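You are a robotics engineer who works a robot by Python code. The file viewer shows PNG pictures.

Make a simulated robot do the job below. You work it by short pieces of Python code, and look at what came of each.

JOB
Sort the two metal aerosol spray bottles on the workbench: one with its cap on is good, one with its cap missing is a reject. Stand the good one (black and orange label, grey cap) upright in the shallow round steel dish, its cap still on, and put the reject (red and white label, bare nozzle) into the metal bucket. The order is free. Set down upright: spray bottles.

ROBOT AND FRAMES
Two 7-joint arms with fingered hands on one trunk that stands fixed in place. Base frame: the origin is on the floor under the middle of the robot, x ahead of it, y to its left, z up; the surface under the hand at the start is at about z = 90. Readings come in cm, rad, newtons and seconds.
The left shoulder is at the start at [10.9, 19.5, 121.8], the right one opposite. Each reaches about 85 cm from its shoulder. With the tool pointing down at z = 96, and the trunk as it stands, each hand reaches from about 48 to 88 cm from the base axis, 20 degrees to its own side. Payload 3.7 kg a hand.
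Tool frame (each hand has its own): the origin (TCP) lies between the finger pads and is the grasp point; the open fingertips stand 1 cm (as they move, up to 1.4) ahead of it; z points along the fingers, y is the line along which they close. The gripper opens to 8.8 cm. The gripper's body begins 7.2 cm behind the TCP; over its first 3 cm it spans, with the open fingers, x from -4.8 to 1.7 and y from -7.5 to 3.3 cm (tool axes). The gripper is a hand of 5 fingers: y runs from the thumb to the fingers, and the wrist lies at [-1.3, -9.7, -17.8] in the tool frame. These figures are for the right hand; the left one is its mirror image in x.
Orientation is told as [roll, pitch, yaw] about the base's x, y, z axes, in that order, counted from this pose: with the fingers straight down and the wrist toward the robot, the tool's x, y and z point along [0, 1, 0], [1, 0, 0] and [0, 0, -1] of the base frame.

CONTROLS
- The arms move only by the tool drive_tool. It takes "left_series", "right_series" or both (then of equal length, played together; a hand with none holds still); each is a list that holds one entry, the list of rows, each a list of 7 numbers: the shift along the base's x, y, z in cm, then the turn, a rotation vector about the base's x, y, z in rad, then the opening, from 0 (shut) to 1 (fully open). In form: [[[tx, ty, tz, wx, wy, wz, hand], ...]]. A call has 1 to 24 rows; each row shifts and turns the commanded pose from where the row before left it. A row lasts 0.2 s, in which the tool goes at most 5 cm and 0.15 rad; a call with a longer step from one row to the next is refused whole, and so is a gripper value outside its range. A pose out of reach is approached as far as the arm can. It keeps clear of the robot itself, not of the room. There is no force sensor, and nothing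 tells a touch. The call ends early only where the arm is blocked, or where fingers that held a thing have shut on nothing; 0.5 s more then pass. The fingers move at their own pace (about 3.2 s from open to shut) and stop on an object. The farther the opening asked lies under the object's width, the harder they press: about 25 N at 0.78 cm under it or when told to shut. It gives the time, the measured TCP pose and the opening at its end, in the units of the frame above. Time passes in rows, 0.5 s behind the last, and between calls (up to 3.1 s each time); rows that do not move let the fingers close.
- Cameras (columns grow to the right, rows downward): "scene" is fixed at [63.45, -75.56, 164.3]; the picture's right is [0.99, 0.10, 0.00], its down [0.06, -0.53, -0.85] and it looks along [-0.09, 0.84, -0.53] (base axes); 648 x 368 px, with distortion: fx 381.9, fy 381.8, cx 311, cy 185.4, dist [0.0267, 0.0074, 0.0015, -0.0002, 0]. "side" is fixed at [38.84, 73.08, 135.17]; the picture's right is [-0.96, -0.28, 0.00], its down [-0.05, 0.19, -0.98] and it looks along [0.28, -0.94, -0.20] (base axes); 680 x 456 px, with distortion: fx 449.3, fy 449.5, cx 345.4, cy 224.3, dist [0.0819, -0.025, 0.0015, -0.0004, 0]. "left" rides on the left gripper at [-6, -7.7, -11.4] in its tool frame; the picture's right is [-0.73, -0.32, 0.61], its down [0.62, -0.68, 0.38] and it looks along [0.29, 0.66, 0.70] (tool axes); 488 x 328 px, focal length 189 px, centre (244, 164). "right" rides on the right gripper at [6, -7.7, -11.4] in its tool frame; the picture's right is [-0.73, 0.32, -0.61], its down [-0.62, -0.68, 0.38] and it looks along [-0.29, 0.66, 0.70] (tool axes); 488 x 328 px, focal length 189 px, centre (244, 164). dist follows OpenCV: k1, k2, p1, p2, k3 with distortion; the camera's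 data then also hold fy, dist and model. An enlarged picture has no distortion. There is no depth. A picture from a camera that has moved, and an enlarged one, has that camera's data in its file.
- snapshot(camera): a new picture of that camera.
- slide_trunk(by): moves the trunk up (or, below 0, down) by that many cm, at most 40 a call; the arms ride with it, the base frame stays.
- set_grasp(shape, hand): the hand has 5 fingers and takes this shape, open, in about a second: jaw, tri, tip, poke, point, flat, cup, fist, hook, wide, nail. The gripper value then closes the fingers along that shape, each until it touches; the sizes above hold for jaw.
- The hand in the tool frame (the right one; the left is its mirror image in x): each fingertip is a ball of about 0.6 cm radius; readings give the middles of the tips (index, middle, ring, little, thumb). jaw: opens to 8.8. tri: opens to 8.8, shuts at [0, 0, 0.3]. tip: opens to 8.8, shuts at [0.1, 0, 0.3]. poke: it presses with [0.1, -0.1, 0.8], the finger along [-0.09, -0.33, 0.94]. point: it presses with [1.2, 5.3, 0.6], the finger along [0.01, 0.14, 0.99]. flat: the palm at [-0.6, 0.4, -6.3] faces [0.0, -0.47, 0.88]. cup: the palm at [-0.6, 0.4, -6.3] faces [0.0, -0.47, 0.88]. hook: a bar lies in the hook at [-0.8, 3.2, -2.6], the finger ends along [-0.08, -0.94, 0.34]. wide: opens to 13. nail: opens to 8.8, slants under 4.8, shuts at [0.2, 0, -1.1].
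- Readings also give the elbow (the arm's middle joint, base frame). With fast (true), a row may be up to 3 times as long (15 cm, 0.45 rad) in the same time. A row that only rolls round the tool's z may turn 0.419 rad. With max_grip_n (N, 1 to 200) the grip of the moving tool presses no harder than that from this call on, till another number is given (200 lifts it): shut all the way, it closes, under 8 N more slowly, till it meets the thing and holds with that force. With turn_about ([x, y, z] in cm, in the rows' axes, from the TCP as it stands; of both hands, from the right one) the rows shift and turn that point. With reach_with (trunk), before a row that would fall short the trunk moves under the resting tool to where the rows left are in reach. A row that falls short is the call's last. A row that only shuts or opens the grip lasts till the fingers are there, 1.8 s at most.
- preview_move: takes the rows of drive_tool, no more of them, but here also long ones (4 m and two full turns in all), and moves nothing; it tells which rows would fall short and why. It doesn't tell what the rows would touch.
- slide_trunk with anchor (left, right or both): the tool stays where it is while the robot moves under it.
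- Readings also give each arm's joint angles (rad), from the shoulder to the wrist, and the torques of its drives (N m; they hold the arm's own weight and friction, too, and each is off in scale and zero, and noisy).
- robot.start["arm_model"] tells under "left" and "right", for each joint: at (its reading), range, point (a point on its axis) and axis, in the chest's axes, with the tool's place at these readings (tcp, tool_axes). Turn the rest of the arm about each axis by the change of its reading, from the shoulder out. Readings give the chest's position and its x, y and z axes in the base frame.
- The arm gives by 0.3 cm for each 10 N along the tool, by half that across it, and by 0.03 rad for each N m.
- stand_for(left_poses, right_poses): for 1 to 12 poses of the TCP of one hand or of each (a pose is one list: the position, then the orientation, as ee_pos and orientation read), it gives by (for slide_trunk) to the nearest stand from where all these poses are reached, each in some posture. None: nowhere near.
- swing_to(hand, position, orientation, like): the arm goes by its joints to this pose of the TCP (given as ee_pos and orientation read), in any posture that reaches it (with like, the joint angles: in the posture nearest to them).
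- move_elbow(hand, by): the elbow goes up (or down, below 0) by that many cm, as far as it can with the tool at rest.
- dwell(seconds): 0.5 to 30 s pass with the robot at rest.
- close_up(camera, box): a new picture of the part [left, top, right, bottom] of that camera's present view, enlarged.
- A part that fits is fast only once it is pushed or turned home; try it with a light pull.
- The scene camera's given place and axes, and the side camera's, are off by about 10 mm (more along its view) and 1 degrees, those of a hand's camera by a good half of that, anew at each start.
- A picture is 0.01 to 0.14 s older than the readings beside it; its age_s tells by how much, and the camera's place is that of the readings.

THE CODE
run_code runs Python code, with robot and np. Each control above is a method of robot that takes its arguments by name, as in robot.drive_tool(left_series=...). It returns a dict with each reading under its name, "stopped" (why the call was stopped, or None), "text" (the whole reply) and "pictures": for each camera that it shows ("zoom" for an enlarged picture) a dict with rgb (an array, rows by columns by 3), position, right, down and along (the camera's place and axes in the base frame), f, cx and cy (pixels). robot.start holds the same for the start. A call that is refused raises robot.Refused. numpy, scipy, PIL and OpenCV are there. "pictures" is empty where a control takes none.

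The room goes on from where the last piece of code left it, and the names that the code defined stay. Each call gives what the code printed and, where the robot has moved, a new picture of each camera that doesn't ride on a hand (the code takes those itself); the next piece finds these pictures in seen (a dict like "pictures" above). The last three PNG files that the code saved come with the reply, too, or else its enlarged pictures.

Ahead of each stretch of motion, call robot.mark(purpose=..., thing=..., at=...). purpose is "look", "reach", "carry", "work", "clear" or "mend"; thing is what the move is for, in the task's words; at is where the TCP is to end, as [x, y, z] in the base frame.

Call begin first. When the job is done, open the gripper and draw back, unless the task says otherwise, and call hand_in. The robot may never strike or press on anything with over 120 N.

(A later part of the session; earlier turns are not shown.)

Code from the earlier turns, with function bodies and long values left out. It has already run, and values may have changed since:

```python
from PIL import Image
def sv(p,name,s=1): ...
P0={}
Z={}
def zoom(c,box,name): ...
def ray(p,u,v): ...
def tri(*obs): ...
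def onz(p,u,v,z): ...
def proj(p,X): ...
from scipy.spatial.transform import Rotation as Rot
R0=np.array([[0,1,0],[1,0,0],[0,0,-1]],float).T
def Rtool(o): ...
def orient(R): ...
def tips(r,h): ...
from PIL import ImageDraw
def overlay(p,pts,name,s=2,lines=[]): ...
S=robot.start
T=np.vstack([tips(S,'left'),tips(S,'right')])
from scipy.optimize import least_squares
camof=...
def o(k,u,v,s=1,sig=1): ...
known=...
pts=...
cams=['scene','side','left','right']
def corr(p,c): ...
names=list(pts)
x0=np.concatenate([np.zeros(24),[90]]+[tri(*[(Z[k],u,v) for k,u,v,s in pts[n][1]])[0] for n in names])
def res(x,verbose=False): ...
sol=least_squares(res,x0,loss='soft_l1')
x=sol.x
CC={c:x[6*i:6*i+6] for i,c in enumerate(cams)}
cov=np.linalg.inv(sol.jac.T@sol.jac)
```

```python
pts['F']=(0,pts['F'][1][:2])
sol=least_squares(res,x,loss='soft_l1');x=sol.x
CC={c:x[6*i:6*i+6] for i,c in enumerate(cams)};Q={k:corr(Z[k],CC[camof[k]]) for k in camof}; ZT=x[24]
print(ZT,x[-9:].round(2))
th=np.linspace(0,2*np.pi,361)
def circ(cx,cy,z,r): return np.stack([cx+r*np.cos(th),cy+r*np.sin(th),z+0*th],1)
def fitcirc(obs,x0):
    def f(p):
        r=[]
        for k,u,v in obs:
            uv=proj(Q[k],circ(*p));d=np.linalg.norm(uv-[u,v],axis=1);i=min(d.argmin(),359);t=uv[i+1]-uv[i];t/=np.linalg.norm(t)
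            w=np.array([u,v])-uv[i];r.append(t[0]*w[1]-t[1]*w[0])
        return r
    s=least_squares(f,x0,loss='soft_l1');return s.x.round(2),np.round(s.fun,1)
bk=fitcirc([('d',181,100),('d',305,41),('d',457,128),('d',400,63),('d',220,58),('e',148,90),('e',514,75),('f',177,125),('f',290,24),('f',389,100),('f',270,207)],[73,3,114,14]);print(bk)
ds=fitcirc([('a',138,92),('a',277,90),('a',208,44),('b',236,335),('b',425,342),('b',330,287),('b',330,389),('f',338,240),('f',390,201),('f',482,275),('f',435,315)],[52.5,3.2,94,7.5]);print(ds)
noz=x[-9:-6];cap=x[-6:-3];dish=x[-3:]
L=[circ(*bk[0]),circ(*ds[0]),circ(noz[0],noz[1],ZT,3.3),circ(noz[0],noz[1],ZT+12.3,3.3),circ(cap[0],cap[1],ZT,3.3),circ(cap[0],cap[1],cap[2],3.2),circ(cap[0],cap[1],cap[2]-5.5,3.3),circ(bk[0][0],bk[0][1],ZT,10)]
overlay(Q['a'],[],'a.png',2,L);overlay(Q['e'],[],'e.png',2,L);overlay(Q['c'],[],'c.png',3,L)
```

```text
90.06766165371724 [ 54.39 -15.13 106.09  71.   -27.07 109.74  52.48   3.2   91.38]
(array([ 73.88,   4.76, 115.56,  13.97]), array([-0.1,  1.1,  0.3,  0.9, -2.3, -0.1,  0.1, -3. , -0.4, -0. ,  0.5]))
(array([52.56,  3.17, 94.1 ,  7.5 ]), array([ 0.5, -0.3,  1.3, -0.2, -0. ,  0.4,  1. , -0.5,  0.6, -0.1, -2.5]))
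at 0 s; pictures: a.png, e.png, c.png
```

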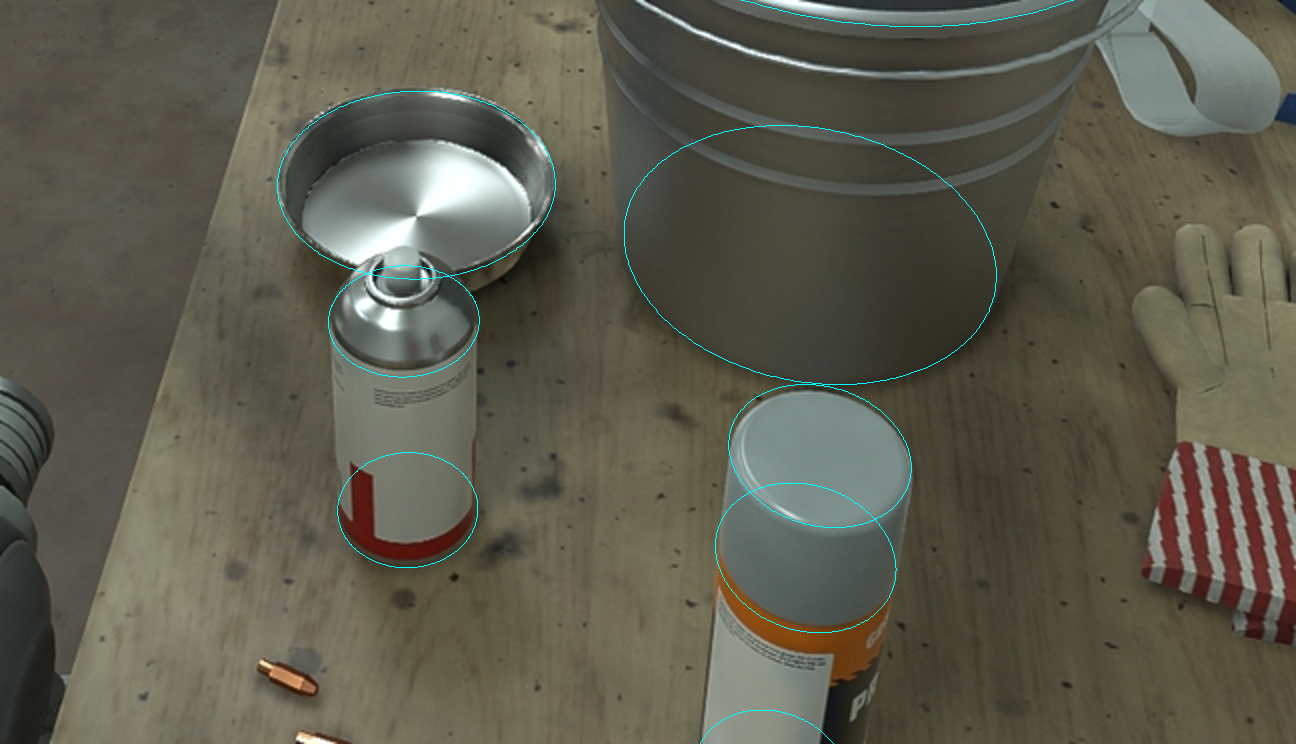

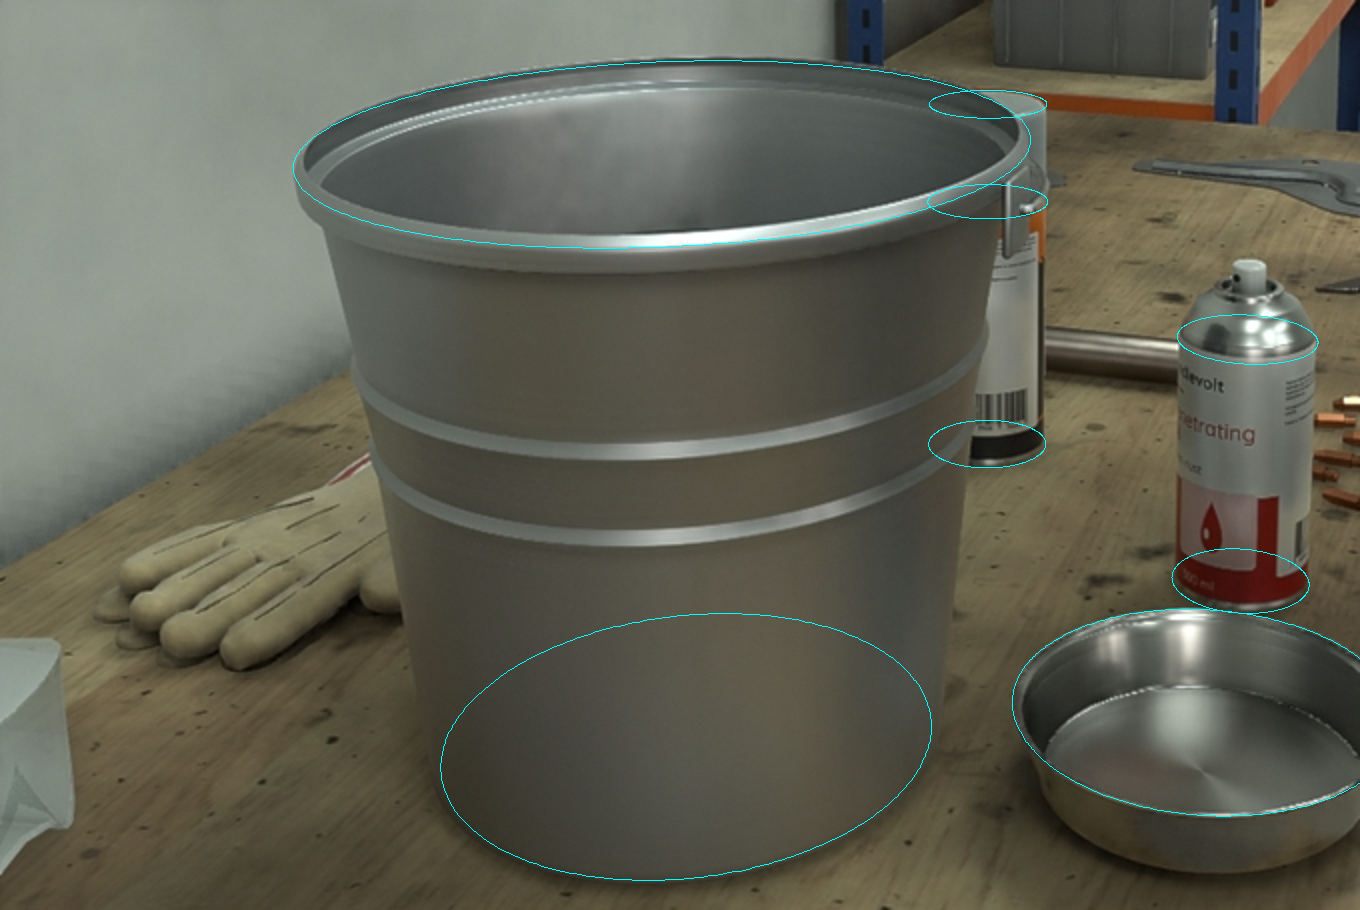

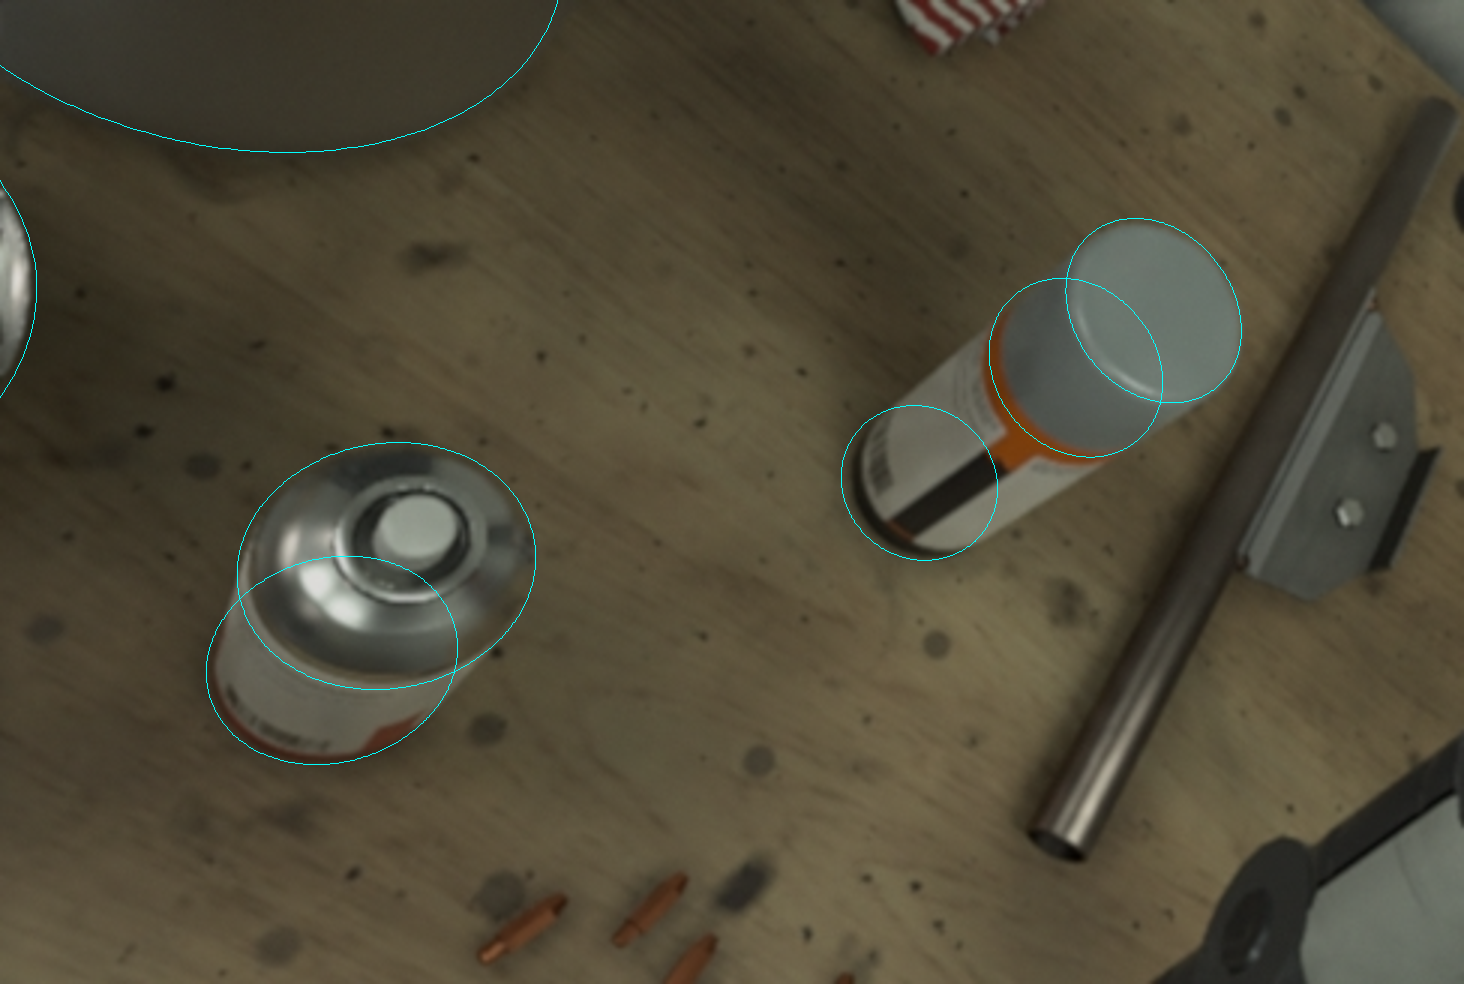

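```python
AM=S['arm_model']
def fk(h,q,chest=None,axes=None):
    m=AM[h];P=np.array(m['point'],float);A=np.array(m['axis'],float);t=np.array(m['tcp'],float);Rt=np.array(m['tool_axes'],float).T
    dq=np.array(q)-m['at']
    for i in range(7):
        R=Rot.from_rotvec(A[i]/np.linalg.norm(A[i])*dq[i]).as_matrix();c=P[i].copy()
        P[i+1:]=(P[i+1:]-c)@R.T+c;A[i+1:]=A[i+1:]@R.T;t=R@(t-c)+c;Rt=R@Rt
    C=np.array(S['chest axes'] if axes is None else axes).T;c=np.array(S['chest position'] if chest is None else chest)
    return P@C.T+c,A@C.T,C@t+c,C@Rt
def ring(c,a,r):
    a=a/np.linalg.norm(a);u=np.cross(a,[0.3,0.5,0.8]);u/=np.linalg.norm(u);v=np.cross(a,u)
    return c+r*(np.outer(np.cos(th),u)+np.outer(np.sin(th),v))
P,A,t,Rt=fk('right',S['right_joint angles']);print(P.round(1),A.round(2),t)
def zq(c,box,k):
    r=robot.close_up(camera=c,box=box);Z[k]=r['pictures']['zoom'];Q[k]=corr(Z[k],CC[c]);return Q[k]
zq('scene',[20,0,320,300],'m')
L=[[P[5],P[5]-A[4]*31]]+[ring(P[5]-A[4]*s,A[4],r) for s,r in [(0,3),(4,3.5),(8,5),(12,5),(16,4),(20,4),(26,4)]]+[ring(P[5]+A[6]*s,A[6],r) for s,r in [(5.5,3),(8,3)]]
overlay(Q['m'],P,'m.png',3,L)
zq('scene',[120,0,330,130],'n');overlay(Q['n'],list(P)+[P0['right']['position'],P0['left']['position']],'n.png',2,L)
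df=fitcirc([('a',152,108),('a',208,70),('a',265,105),('a',175,77),('a',245,81),('b',252,357),('b',325,325),('b',407,364),('b',280,332),('b',380,338)],[52.5,3.2,91,6]);print(df)
bf=fitcirc([('f',246,160),('f',255,130),('f',275,115),('f',300,111),('f',330,117),('f',352,135),('f',255,187)],[73.9,4.8,91,10.4]);print(bf)
for z in [90.3,91,92,93]:
    q=np.array([onz(Q['f'],u,v,z) for u,v in [(246,160),(255,130),(275,115),(300,111),(330,117),(352,135),(255,187)]]);print(z,np.linalg.norm(q[:,:2]-[73.88,4.76],axis=1).round(2))
zq('left',[265,90,435,230],'p');overlay(Q['p'],[],'p.png',3,[circ(73.88,4.76,91,10.2)])
```

```text
[[ 10.8 -12.4 121.8]
 [ 10.8 -19.4 121.8]
 [ 16.5 -27.1 124.5]
 [ 30.8 -43.5 133.2]
 [ 35.1 -39.  141.4]
 [ 40.  -25.1 156.2]
 [ 43.3 -25.1 151.8]] [[ 0.   -1.    0.  ]
 [ 0.43  0.   -0.9 ]
 [ 0.57 -0.77  0.27]
 [-0.74 -0.35  0.57]
 [ 0.24  0.66  0.71]
 [-0.59  0.68 -0.44]
 [ 0.6  -0.   -0.8 ]] [ 49.63975311 -23.88083588 138.41356995]
(array([52.51,  3.31, 91.31,  6.27]), array([-1.2,  0.2,  0.2,  0.7, -1.5,  0.1, -0.3,  0.5,  0.1, -0. ]))
(array([73.95,  4.46, 89.54, 10.6 ]), array([-1.3,  0.4,  0.7, -0.5, -0.1,  0. ,  0.4]))
90.3 [ 9.86 10.32 10.56 10.39 10.67 10.79 10.31]
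91 [ 9.64  9.97 10.19 10.09 10.47 10.7  10.24]
92 [ 9.34  9.47  9.69  9.66 10.19 10.59 10.15]
93 [ 9.05  8.99  9.18  9.23  9.92 10.49 10.07]
at 0 s; pictures: m.png, n.png, p.png
```

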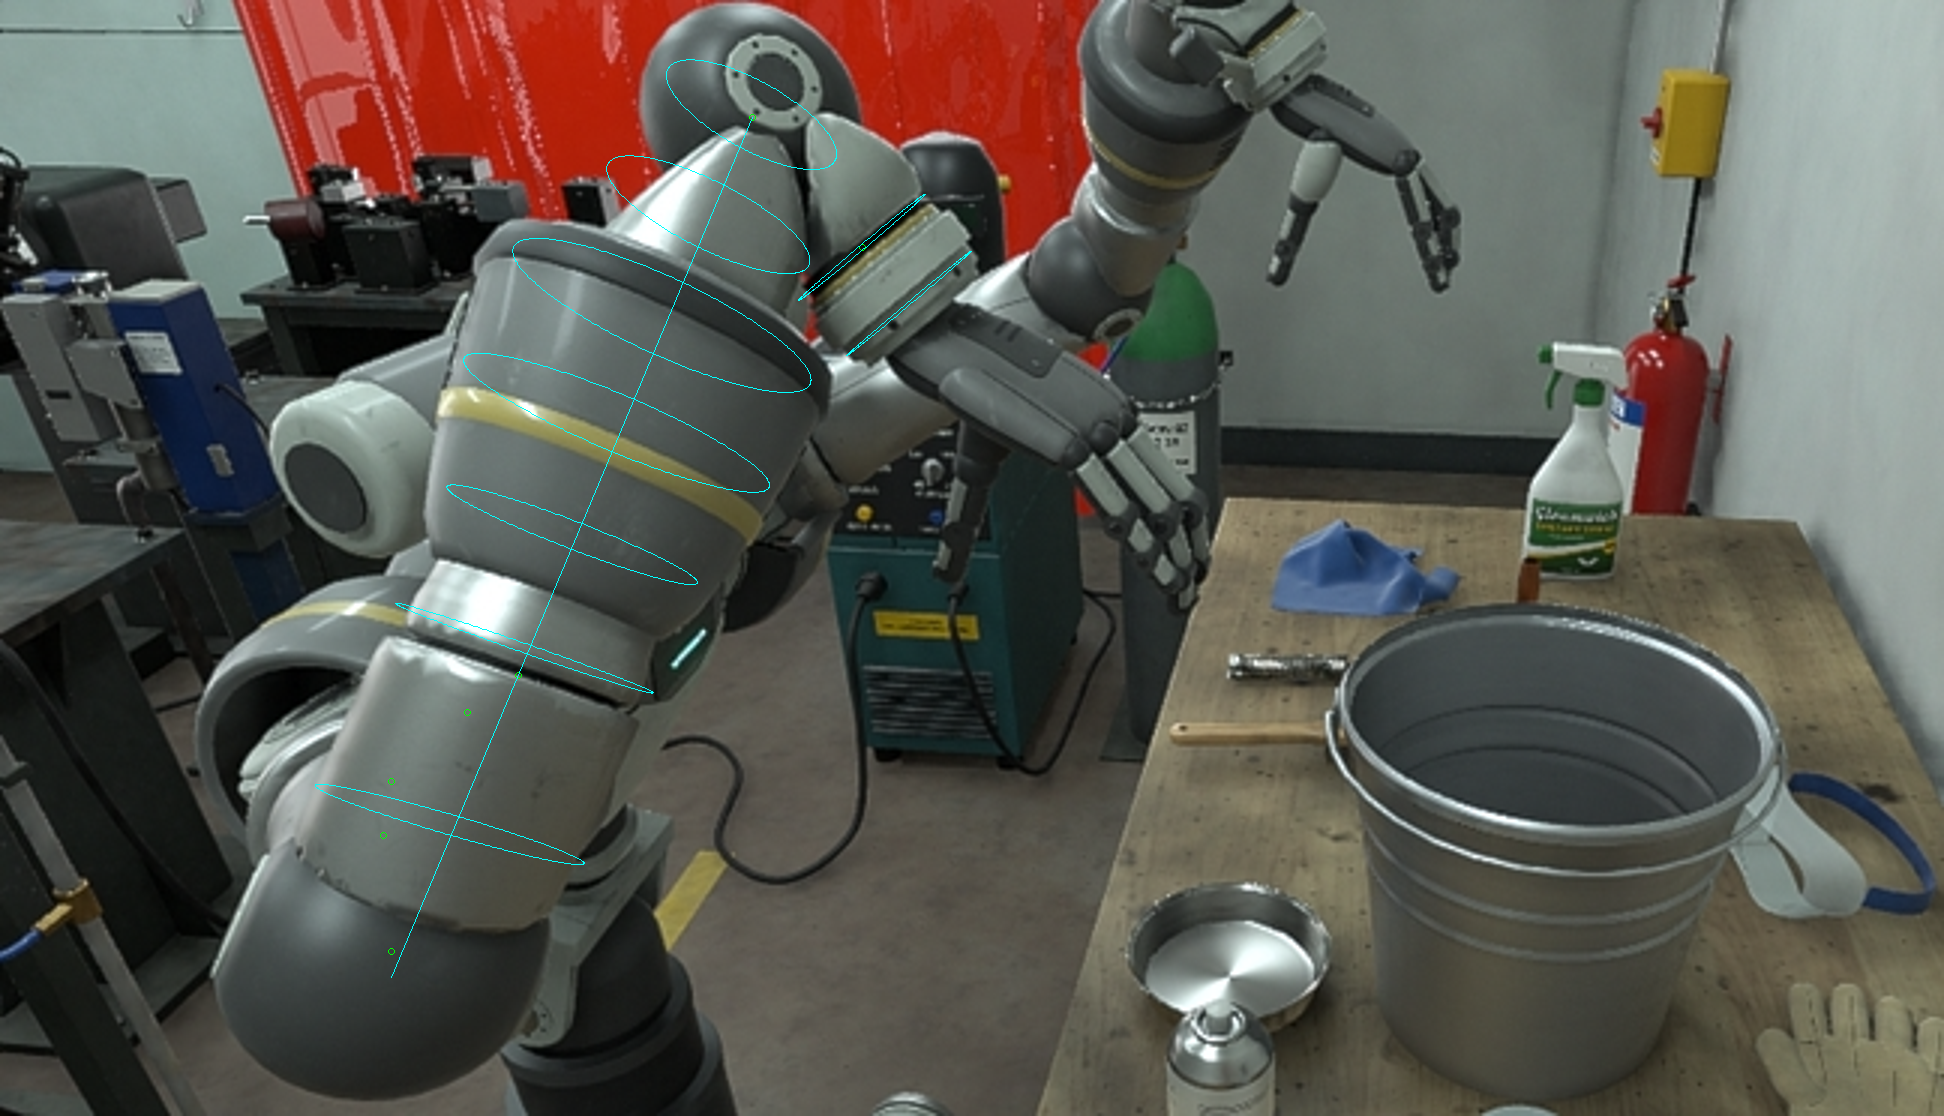

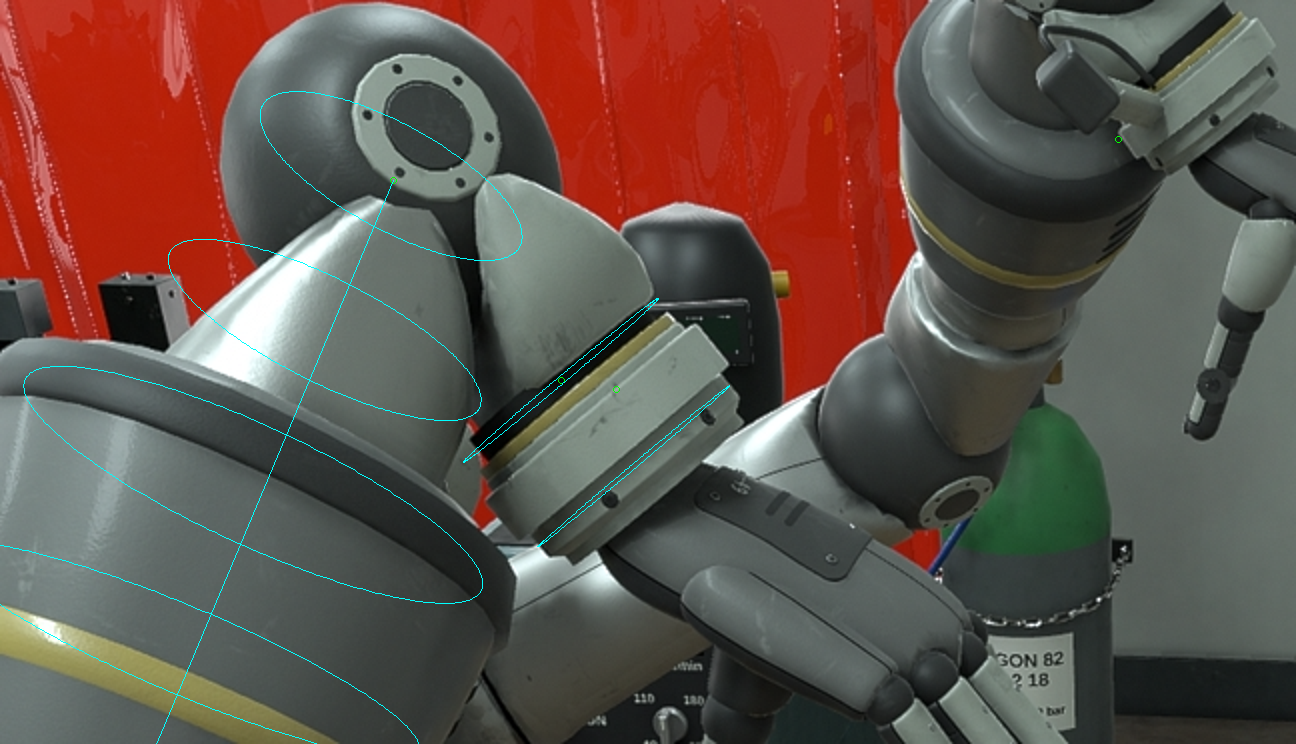

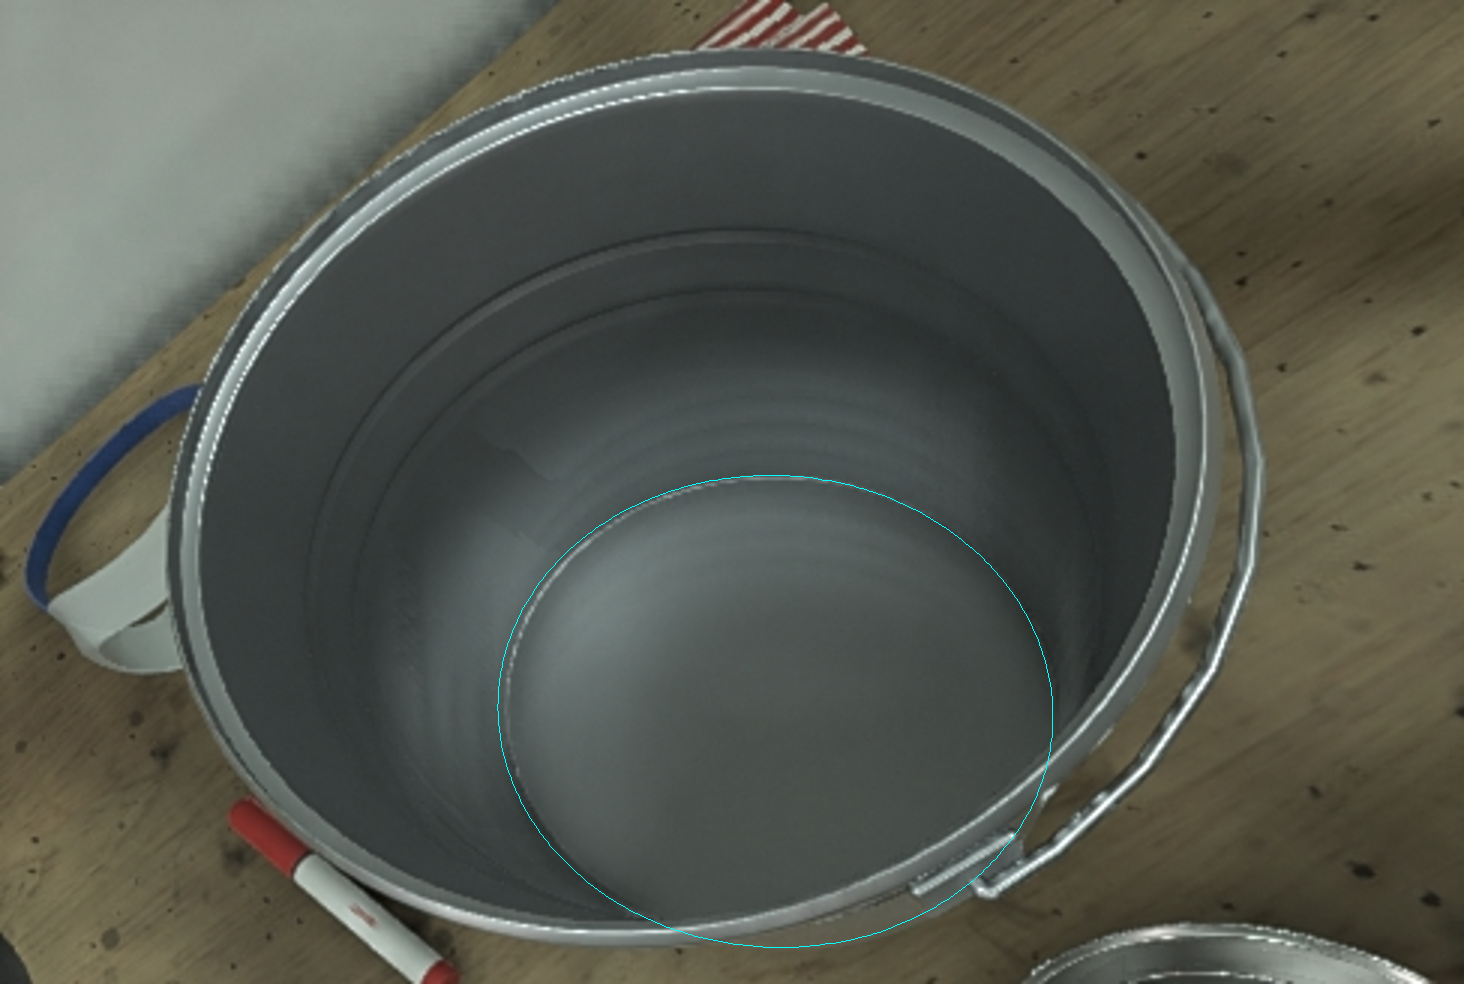

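```python
def ik(h,pos,R,q0,chest=None,axes=None,w=1e-3,elb=None):
    rg=np.array(AM[h]['range'])
    def f(q):
        P,A,t,Rt=fk(h,q,chest,axes)
        r=[t-pos,30*Rot.from_matrix(Rt@R.T).as_rotvec(),w*(q-q0)*30]
        if elb is not None: r.append([0.05*(P[3][2]-elb)])
        return np.concatenate(r)
    s=least_squares(f,np.clip(q0,rg[:,0]+1e-4,rg[:,1]-1e-4),bounds=(rg[:,0],rg[:,1]),max_nfev=60)
    return s.x,np.linalg.norm(s.fun[:6])
BK=np.array([73.9,4.75])
bpts=np.vstack([circ(*BK,z,r)[::3] for z,r in [(116,13.6),(115.5,14),(114.5,12.8)]+[(z,10.3+(z-90)*2.5/24.5) for z in np.arange(91,114.5,1.5)]])
def seg_clear(pts,c,a,prof):
    d=pts-c;s=d@a;rr=np.linalg.norm(d-np.outer(s,a),axis=1)
    ss=np.arange(prof[0][0],prof[-1][0],.25);pr=np.interp(ss,*np.array(prof).T)
    D=np.sqrt((s[:,None]-ss)**2+np.maximum(rr[:,None]-pr,0)**2)
    return D.min()
fa=[(0,3.5),(6.8,3.7),(7.2,5.6),(9,5.9),(14,5.3),(18,4),(30,4.8)]
def clear(h,q,chest=None,axes=None,pts=bpts):
    P,A,t,Rt=fk(h,q,chest,axes);a=(P[4]-P[5]);a/=np.linalg.norm(a);b=(P[6]-P[5]);b/=np.linalg.norm(b)
    cam=t+Rt@np.array([6.5 if h=='right' else -6.5,-8.7,-12.6])
    return dict(fore=round(seg_clear(pts,P[5],a,fa),1),wrist=round(np.linalg.norm(pts-P[5],axis=1).min()-4,1),fl=round(seg_clear(pts,P[5],b,[(0,3.3),(9,3.3)]),1),cam=round(np.linalg.norm(pts-cam,axis=1).min()-2.3,1))
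for h,yaw,q0 in [('left',-0.2,np.array(S['left_joint angles'])),('right',0.3,np.array(S['right_joint angles']))]:
  for off in [2,3.5]:
    pos=np.array([BK[0]+off*np.cos(yaw),BK[1]+off*np.sin(yaw),101.8]);R=Rtool([0,0,yaw])
    print(h,off,robot.stand_for(**{h+'_poses':[list(pos)+[0,0,yaw]]})['text'])
    for dz in [0,10,17]:
        ch=np.array(S['chest position'])+[0,0,dz]
        for e in [0,8,16]:
            qq=q0.copy();qq[0]=1.5;qq[5]*=0.5
            q,er=ik(h,pos,R,qq,ch,elb=121+dz/2+e);print('  ',dz,e,q.round(2),round(er,2),fk(h,q,ch)[0][3].round(1),clear(h,q,ch))
```

```text
left 2 by: -10.0
   0 0 [ 1.75  0.33 -1.6   1.14  1.15 -1.01  0.74] 0.0 [ 43.2  27.6 121. ] {'fore': np.float64(0.2), 'wrist': np.float64(2.8), 'fl': np.float64(3.5), 'cam': np.float64(1.2)}
   0 8 [ 2.04  0.24 -2.18  1.14  1.58 -0.7   0.82] 0.0 [ 43.   25.  128.9] {'fore': np.float64(1.8), 'wrist': np.float64(2.8), 'fl': np.float64(3.5), 'cam': np.float64(1.2)}
   0 16 [ 2.19  0.08 -2.57  1.14  2.   -0.47  0.73] 0.01 [ 42.2  20.7 133.1] {'fore': np.float64(2.5), 'wrist': np.float64(2.8), 'fl': np.float64(3.5), 'cam': np.float64(1.2)}
   10 0 [ 1.6   0.29 -1.66  1.05  1.05 -0.86  0.78] 0.0 [ 43.   26.4 126. ] {'fore': np.float64(1.1), 'wrist': np.float64(2.8), 'fl': np.float64(3.5), 'cam': np.float64(1.2)}
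   10 8 [ 1.9   0.16 -2.32  1.05  1.5  -0.53  0.93] 0.0 [ 44.   22.9 133.9] {'fore': np.float64(2.5), 'wrist': np.float64(2.8), 'fl': np.float64(3.5), 'cam': np.float64(1.2)}
   10 16 [ 1.98  0.06 -2.57  1.05  1.75 -0.39  0.92] 0.02 [ 43.9  20.1 136.3] {'fore': np.float64(2.8), 'wrist': np.float64(2.8), 'fl': np.float64(3.5), 'cam': np.float64(1.2)}
   17 0 [ 1.5   0.23 -1.71  0.9   1.02 -0.72  0.77] 0.0 [ 42.6  24.2 129.5] {'fore': np.float64(1.6), 'wrist': np.float64(2.8), 'fl': np.float64(3.5), 'cam': np.float64(1.2)}
   17 8 [ 1.8   0.03 -2.55  0.9   1.66 -0.35  0.94] 0.0 [ 44.2  19.1 137.4] {'fore': np.float64(2.9), 'wrist': np.float64(2.8), 'fl': np.float64(3.5), 'cam': np.float64(1.2)}
   17 16 [ 1.81  0.03 -2.57  0.9   1.67 -0.34  0.95] 0.03 [ 44.2  19.  137.5] {'fore': np.float64(2.9), 'wrist': np.float64(2.8), 'fl': np.float64(3.5), 'cam': np.float64(1.2)}
left 3.5 by: -10.0
   0 0 [ 1.75  0.28 -1.61  1.03  1.19 -0.99  0.68] 0.0 [ 43.6  26.  121. ] {'fore': np.float64(0.0), 'wrist': np.float64(4.1), 'fl': np.float64(4.9), 'cam': np.float64(2.2)}
   0 8 [ 2.04  0.17 -2.26  1.03  1.72 -0.66  0.73] 0.0 [ 43.3  23.  128.9] {'fore': np.float64(1.6), 'wrist': np.float64(4.1), 'fl': np.float64(4.9), 'cam': np.float64(2.2)}
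   0 16 [ 2.15  0.05 -2.57  1.03  2.1  -0.5   0.62] 0.02 [ 42.7  19.8 131.8] {'fore': np.float64(2.7), 'wrist': np.float64(4.1), 'fl': np.float64(4.9), 'cam': np.float64(2.2)}
   10 0 [ 1.6   0.24 -1.67  0.93  1.11 -0.83  0.71] 0.0 [ 43.4  24.5 126. ] {'fore': np.float64(0.3), 'wrist': np.float64(4.1), 'fl': np.float64(4.9), 'cam': np.float64(2.2)}
   10 8 [ 1.9   0.08 -2.43  0.93  1.74 -0.47  0.79] 0.0 [ 44.1  20.5 133.9] {'fore': np.float64(3.1), 'wrist': np.float64(4.1), 'fl': np.float64(4.9), 'cam': np.float64(2.2)}
   10 16 [ 1.94  0.03 -2.57  0.94  1.91 -0.4   0.76] 0.02 [ 44.1  19.1 135. ] {'fore': np.float64(3.5), 'wrist': np.float64(4.1), 'fl': np.float64(4.9), 'cam': np.float64(2.2)}
   17 0 [ 1.5   0.16 -1.72  0.76  1.11 -0.69  0.67] 0.0 [ 42.8  22.  129.5] {'fore': np.float64(1.4), 'wrist': np.float64(4.1), 'fl': np.float64(4.9), 'cam': np.float64(2.2)}
   17 8 [ 1.76 -0.01 -2.57  0.76  1.89 -0.36  0.72] 0.01 [ 44.   17.8 135.8] {'fore': np.float64(3.6), 'wrist': np.float64(4.1), 'fl': np.float64(4.9), 'cam': np.float64(2.2)}
   17 16 [ 1.76 -0.01 -2.57  0.77  1.89 -0.36  0.72] 0.04 [ 44.1  17.8 135.9] {'fore': np.float64(3.6), 'wrist': np.float64(4.1), 'fl': np.float64(4.9), 'cam': np.float64(2.2)}
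right 2 by: -20.0
   0 0 [ 1.75  0.1  -1.61  0.94 -1.94  0.98 -2.48] 0.0 [ 44.2 -19.6 121. ] {'fore': np.float64(0.2), 'wrist': np.float64(2.8), 'fl': np.float64(3.5), 'cam': np.float64(1.2)}
   0 8 [ 2.05 -0.03 -2.31  0.94 -1.28  0.64 -2.46] 0.0 [ 43.3 -16.3 128.9] {'fore': np.float64(1.9), 'wrist': np.float64(2.8), 'fl': np.float64(3.5), 'cam': np.float64(1.2)}
   0 16 [ 2.13 -0.12 -2.57  0.94 -0.93  0.52 -2.57] 0.02 [ 42.4 -13.7 131. ] {'fore': np.float64(2.2), 'wrist': np.float64(2.8), 'fl': np.float64(3.5), 'cam': np.float64(1.2)}
   10 0 [ 1.61  0.05 -1.69  0.83 -2.    0.82 -2.46] 0.0 [ 43.7 -18.  126. ] {'fore': np.float64(1.1), 'wrist': np.float64(2.8), 'fl': np.float64(3.5), 'cam': np.float64(1.2)}
   10 8 [ 1.91 -0.14 -2.57  0.83 -1.13  0.43 -2.46] 0.0 [ 43.6 -13.1 133.8] {'fore': np.float64(2.5), 'wrist': np.float64(2.8), 'fl': np.float64(3.5), 'cam': np.float64(1.2)}
   10 16 [ 1.91 -0.14 -2.57  0.83 -1.13  0.43 -2.46] 0.03 [ 43.6 -13.1 133.8] {'fore': np.float64(2.5), 'wrist': np.float64(2.8), 'fl': np.float64(3.5), 'cam': np.float64(1.1)}
   17 0 [ 1.5  -0.04 -1.78  0.62 -1.95  0.67 -2.52] 0.0 [ 42.6 -15.  129.5] {'fore': np.float64(1.7), 'wrist': np.float64(2.8), 'fl': np.float64(3.5), 'cam': np.float64(1.2)}
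   17 8 [ 1.71 -0.18 -2.57  0.62 -1.13  0.41 -2.53] 0.02 [ 43.  -11.8 134.1] {'fore': np.float64(2.6), 'wrist': np.float64(2.8), 'fl': np.float64(3.5), 'cam': np.float64(1.2)}
   17 16 [ 1.71 -0.18 -2.57  0.63 -1.14  0.41 -2.52] 0.06 [ 43.  -11.8 134.2] {'fore': np.float64(2.6), 'wrist': np.float64(2.8), 'fl': np.float64(3.5), 'cam': np.float64(1.1)}
right 3.5 by: -20.0
   0 0 [ 1.75  0.03 -1.62  0.8  -1.89  0.96 -2.56] 0.0 [ 44.2 -17.4 121. ] {'fore': np.float64(0.0), 'wrist': np.float64(4.1), 'fl': np.float64(4.9), 'cam': np.float64(2.2)}
   0 8 [ 2.06 -0.14 -2.52  0.8  -0.92  0.58 -2.65] 0.0 [ 42.9 -13.  128.8] {'fore': np.float64(1.9), 'wrist': np.float64(4.1), 'fl': np.float64(4.9), 'cam': np.float64(2.2)}
   0 16 [ 2.07 -0.15 -2.57  0.8  -0.85  0.56 -2.67] 0.03 [ 42.7 -12.6 129.1] {'fore': np.float64(2.0), 'wrist': np.float64(4.1), 'fl': np.float64(4.9), 'cam': np.float64(2.2)}
   10 0 [ 1.61 -0.03 -1.71  0.66 -1.91  0.78 -2.57] 0.0 [ 43.5 -15.4 126. ] {'fore': np.float64(0.5), 'wrist': np.float64(4.1), 'fl': np.float64(4.9), 'cam': np.float64(2.2)}
   10 8 [ 1.84 -0.18 -2.57  0.66 -0.98  0.48 -2.63] 0.01 [ 43.4 -11.8 131.6] {'fore': np.float64(2.6), 'wrist': np.float64(4.1), 'fl': np.float64(4.9), 'cam': np.float64(2.2)}
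   10 16 [ 1.85 -0.18 -2.57  0.67 -0.99  0.48 -2.63] 0.05 [ 43.4 -11.9 131.7] {'fore': np.float64(2.7), 'wrist': np.float64(4.1), 'fl': np.float64(4.9), 'cam': np.float64(2.1)}
   17 0 [ 1.5  -0.21 -1.96  0.28 -1.53  0.6  -2.81] 0.0 [ 41.3  -9.7 129.2] {'fore': np.float64(1.6), 'wrist': np.float64(4.1), 'fl': np.float64(4.9), 'cam': np.float64(2.2)}
   17 8 [ 1.59 -0.25 -2.57  0.33 -0.9   0.5  -2.82] 0.1 [ 41.7  -9.6 130.6] {'fore': np.float64(2.4), 'wrist': np.float64(4.0), 'fl': np.float64(4.8), 'cam': np.float64(2.1)}
   17 16 [ 1.6  -0.24 -2.57  0.37 -0.92  0.49 -2.8 ] 0.18 [ 41.9  -9.8 131. ] {'fore': np.float64(2.6), 'wrist': np.float64(4.0), 'fl': np.float64(4.7), 'cam': np.float64(2.1)}
at 0 s; pictures: scene, side
```

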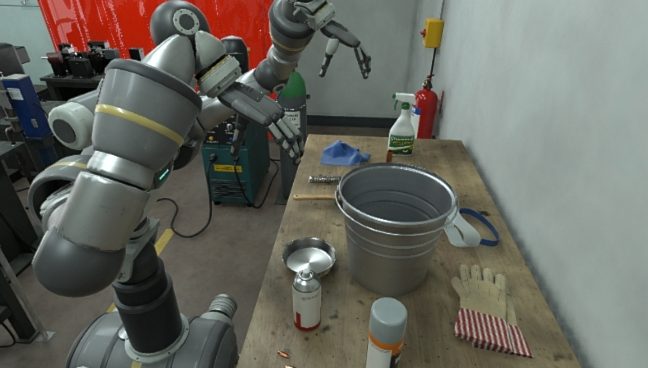

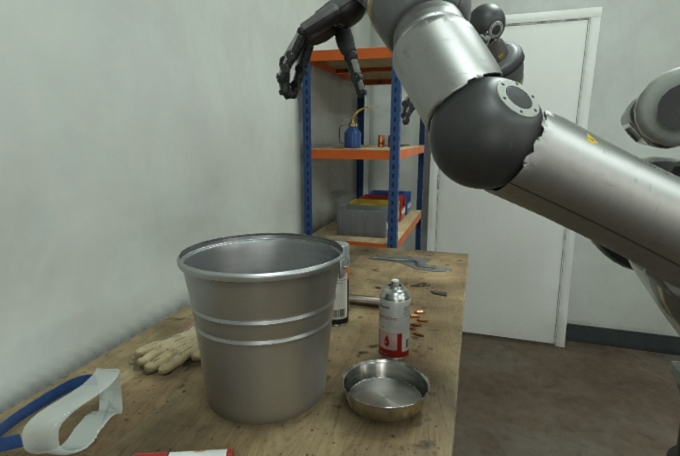

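```python
from scipy.spatial.transform import Slerp
from math import comb
def bez(ctrl,s):
    c=np.array(ctrl,float);n=len(c)-1
    return sum(comb(n,i)*np.outer((1-s)**(n-i)*s**i,c[i]) for i in range(n+1))
def ease(n,a=0.25):
    t=(np.arange(n)+.5)/n;v=np.minimum(1,np.minimum(t,1-t)/a);s=np.concatenate([[0],np.cumsum(v)]);return s/s[-1]
def path(ctrl,o0,o1,n,rot=(0,1),a=0.25):
    dense=bez(ctrl,np.linspace(0,1,400));l=np.concatenate([[0],np.cumsum(np.linalg.norm(np.diff(dense,axis=0),axis=1))])
    s=ease(n,a);p=np.stack([np.interp(s*l[-1],l,dense[:,i]) for i in range(3)],1)
    sl=Slerp([0,1],Rot.from_matrix([Rtool(o0),Rtool(o1)]));R=sl(np.clip((s-rot[0])/(rot[1]-rot[0]),0,1)).as_matrix()
    return p,R
def rows(pR,g):
    p,R=pR;g=np.broadcast_to(g,len(p)-1)
    return [[*map(float,p[i+1]-p[i]),*map(float,Rot.from_matrix(R[i+1]@R[i].T).as_rotvec()),float(g[i])] for i in range(len(p)-1)]
def mx(r): r=np.array(r);return np.linalg.norm(r[:,:3],axis=1).max().round(2),np.linalg.norm(r[:,3:6],axis=1).max().round(3)
def simq(h,pR,q,every=4,cl=False):
    out=[]
    for i,(p,R) in enumerate(zip(*pR)):
        q,e=ik(h,p,R,q);out.append(q)
        if i%every==0 or i==len(pR[0])-1: P=fk(h,q)[0];print(i,p.round(1),q.round(2),round(e,2),'el',P[3].round(0),'wr',P[5].round(0),{k:float(v) for k,v in clear(h,q).items()} if cl else '')
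    return out
REJ=np.array([54.35,-15.15]);GOOD=np.array([71.0,-27.1]);DISH=np.array([52.52,3.22])
oG=[1.31,0,-0.70];RG=Rtool(oG);print(RG.round(2))
gp=np.array([*GOOD,101.0])+0.6*RG[:,2]
pre=gp-10*RG[:,2]
pr=path([S['right_ee_pos'],[54,-36,122],pre],S['right_orientation'],oG,20)
oL=[0,0,-0.6]
pl=path([S['left_ee_pos'],[55,-12,135],[*REJ,125],[*REJ,110]],S['left_orientation'],oL,20)
print(mx(rows(pr,1)),mx(rows(pl,1)))
qr=simq('right',pr,np.array(S['right_joint angles']));ql=simq('left',pl,np.array(S['left_joint angles']))
r=robot.preview_move(left_series=[rows(pl,1)],right_series=[rows(pr,1)]);print(r['text'])
print('right on');q2=simq('right',path([pre,gp],oG,oG,4),qr[-1])
oD=[1.31,0,-0.45]
q3=simq('right',path([gp,gp+[0,0,8],[51,-22,108],[*DISH,108]],oG,oD,12),q2[-1],cl=True)
print('left on');q4=simq('left',path([[*REJ,110],[*REJ,101.3]],oL,oL,4),ql[-1])
q5=simq('left',path([[*REJ,101.3],[*REJ,135],[56,-13,134],[76.8,4.2,131]],oL,[0,0,-.2],16),q4[-1],cl=True)
q6=simq('left',path([[76.8,4.2,131],[76.8,4.2,102]],[0,0,-.2],[0,0,-.2],12),q5[-1],cl=True)
```

```text
[[ 0.17  0.76  0.62]
 [ 0.2  -0.64  0.74]
 [ 0.97  0.   -0.26]]
(np.float64(2.71), np.float64(0.097)) (np.float64(3.14), np.float64(0.04))
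0 [ 49.7 -24.  138.4] [ 2.22  0.89 -1.    1.75 -1.62  2.01 -2.32] 0.0 el [ 31. -44. 133.] wr [ 40. -25. 156.] 
4 [ 50.7 -26.3 135. ] [ 2.1   1.04 -0.96  1.86 -1.62  1.85 -2.25] 0.0 el [ 28. -47. 130.] wr [ 40. -29. 152.] 
8 [ 53.8 -30.9 126. ] [ 1.79  1.4  -0.98  2.02 -1.64  1.3  -2.1 ] 0.0 el [ 19. -52. 124.] wr [ 41. -37. 140.] 
12 [ 58.  -33.7 116.5] [ 1.54  1.57 -1.19  2.04 -1.79  0.64 -1.84] 0.0 el [ 14. -53. 122.] wr [ 42. -42. 126.] 
16 [ 63.  -34.3 107.2] [ 1.07  1.46 -1.1   1.9  -2.82  0.21 -0.7 ] 0.0 el [ 16. -52. 119.] wr [ 45. -42. 112.] 
20 [ 65.1 -34.  103.4] [ 0.5   1.22 -0.48  1.81 -2.86  0.22 -0.78] 0.0 el [ 17. -50. 110.] wr [ 46. -41. 107.] 
0 [ 59.9  13.  140.9] [ 2.16  0.42 -0.93  1.32  1.18 -2.01  0.73] 0.0 el [ 39.  31. 135.] wr [ 50.  14. 159.] 
4 [ 59.    8.2 139.7] [ 2.14  0.36 -0.93  1.37  1.2  -2.    0.79] 0.0 el [ 40.  29. 135.] wr [ 49.  10. 157.] 
8 [ 56.8  -3.  135.2] [ 2.07  0.19 -0.96  1.45  1.2  -1.92  0.9 ] 0.0 el [ 42.  23. 133.] wr [ 48.   0. 153.] 
12 [ 55.  -11.9 126.7] [ 1.93  0.06 -1.04  1.55  1.13 -1.79  0.96] 0.0 el [ 44.  19. 128.] wr [ 46.  -7. 145.] 
16 [ 54.4 -15.  115. ] [ 1.72  0.08 -1.18  1.68  1.01 -1.6   0.93] 0.0 el [ 44.  19. 121.] wr [ 47.  -9. 133.] 
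20 [ 54.4 -15.2 110. ] [ 1.63  0.11 -1.24  1.72  0.95 -1.51  0.89] 0.0 el [ 44.  20. 118.] wr [ 47.  -9. 128.] 
every row is in reach
left fingertips at the last pose, as now bent (base frame): [[58.2, -18.3, 110.0], [59.1, -17.2, 109.9], [59.9, -16.0, 110.2], [60.4, -14.8, 111.8], [50.3, -12.3, 110.1]]
right fingertips at the last pose, as now bent (base frame): [[69.1, -37.0, 103.9], [69.0, -37.3, 102.5], [68.6, -37.8, 101.3], [67.3, -39.1, 100.4], [61.4, -30.8, 103.4]]
right on
0 [ 65.1 -34.  103.4] [ 0.5   1.22 -0.48  1.81 -2.86  0.22 -0.78] 0.0 el [ 17. -50. 110.] wr [ 46. -41. 107.] 
4 [ 71.4 -26.7 100.8] [ 0.73  0.92 -0.64  1.66 -2.86  0.35 -0.97] 0.0 el [ 24. -45. 104.] wr [ 53. -34. 104.] 
0 [ 71.4 -26.7 100.8] [ 0.73  0.92 -0.64  1.66 -2.86  0.35 -0.97] 0.0 el [ 24. -45. 104.] wr [ 53. -34. 104.] {'fore': 29.9, 'wrist': 28.1, 'fl': 24.4, 'cam': 21.7}
4 [ 63.6 -22.9 107. ] [ 0.61  1.1  -0.54  2.05 -2.85  0.52 -0.85] 0.0 el [ 20. -48. 108.] wr [ 45. -31. 110.] {'fore': 31.7, 'wrist': 28.4, 'fl': 23.8, 'cam': 22.7}
8 [ 53.5  -8.2 108. ] [ 0.31  0.42 -0.25  2.44 -2.86  1.02 -1.48] 0.0 el [ 17. -32.  92.] wr [ 36. -19. 111.] {'fore': 28.4, 'wrist': 26.4, 'fl': 21.1, 'cam': 21.4}
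12 [ 52.5   3.2 108. ] [ 0.17 -0.4  -0.16  2.36 -2.86  1.14 -2.31] 2.26 el [13. -6. 91.] wr [ 37. -10. 110.] {'fore': 24.2, 'wrist': 22.5, 'fl': 17.2, 'cam': 18.5}
left on
0 [ 54.4 -15.2 110. ] [ 1.63  0.11 -1.24  1.72  0.95 -1.51  0.89] 0.0 el [ 44.  20. 118.] wr [ 47.  -9. 128.] 
4 [ 54.4 -15.2 101.3] [ 1.49  0.14 -1.35  1.73  0.81 -1.39  0.92] 0.0 el [ 43.  21. 113.] wr [ 47.  -9. 119.] 
0 [ 54.4 -15.2 101.3] [ 1.49  0.14 -1.35  1.73  0.81 -1.39  0.92] 0.0 el [ 43.  21. 113.] wr [ 47.  -9. 119.] {'fore': 7.8, 'wrist': 12.4, 'fl': 10.9, 'cam': 20.3}
4 [ 54.4 -15.1 110.5] [ 1.64  0.1  -1.23  1.72  0.93 -1.55  0.96] 0.0 el [ 44.  20. 118.] wr [ 47.  -9. 128.] {'fore': 10.2, 'wrist': 16.9, 'fl': 12.4, 'cam': 21.8}
8 [ 56.8 -12.8 128.4] [ 1.96  0.02 -1.03  1.42  1.13 -1.76  0.87] 0.0 el [ 43.  18. 130.] wr [ 48.  -8. 146.] {'fore': 17.3, 'wrist': 29.6, 'fl': 24.4, 'cam': 30.1}
12 [ 69.8  -1.6 132. ] [ 2.05  0.08 -1.03  0.93  1.1  -1.63  0.5 ] 0.0 el [ 43.  20. 132.] wr [ 61.   2. 150.] {'fore': 20.4, 'wrist': 29.8, 'fl': 24.9, 'cam': 26.6}
16 [ 76.8   4.2 131. ] [ 2.13 -0.04 -1.04  0.36  1.08 -1.45  0.18] 0.0 el [ 41.  16. 135.] wr [ 68.   7. 149.] {'fore': 21.0, 'wrist': 29.5, 'fl': 25.5, 'cam': 25.7}
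0 [ 76.8   4.2 131. ] [ 2.13 -0.04 -1.04  0.36  1.08 -1.45  0.18] 0.0 el [ 41.  16. 135.] wr [ 68.   7. 149.] {'fore': 21.0, 'wrist': 29.5, 'fl': 25.5, 'cam': 25.7}
4 [ 76.8   4.2 122.9] [ 1.91  0.15 -1.07  0.82  1.04 -1.44  0.4 ] 0.0 el [ 44.  22. 128.] wr [ 68.   7. 141.] {'fore': 14.1, 'wrist': 21.6, 'fl': 18.2, 'cam': 17.9}
8 [ 76.8   4.2 110.1] [ 1.67  0.25 -1.14  1.05  0.95 -1.31  0.53] 0.0 el [ 44.  25. 120.] wr [ 68.   7. 128.] {'fore': 3.5, 'wrist': 9.6, 'fl': 9.1, 'cam': 6.0}
12 [ 76.8   4.2 102. ] [ 1.54  0.26 -1.18  1.07  0.88 -1.19  0.57] 0.0 el [ 43.  26. 115.] wr [ 68.   7. 120.] {'fore': 0.0, 'wrist': 3.7, 'fl': 4.5, 'cam': 1.9}
at 0 s; pictures: scene, side
```

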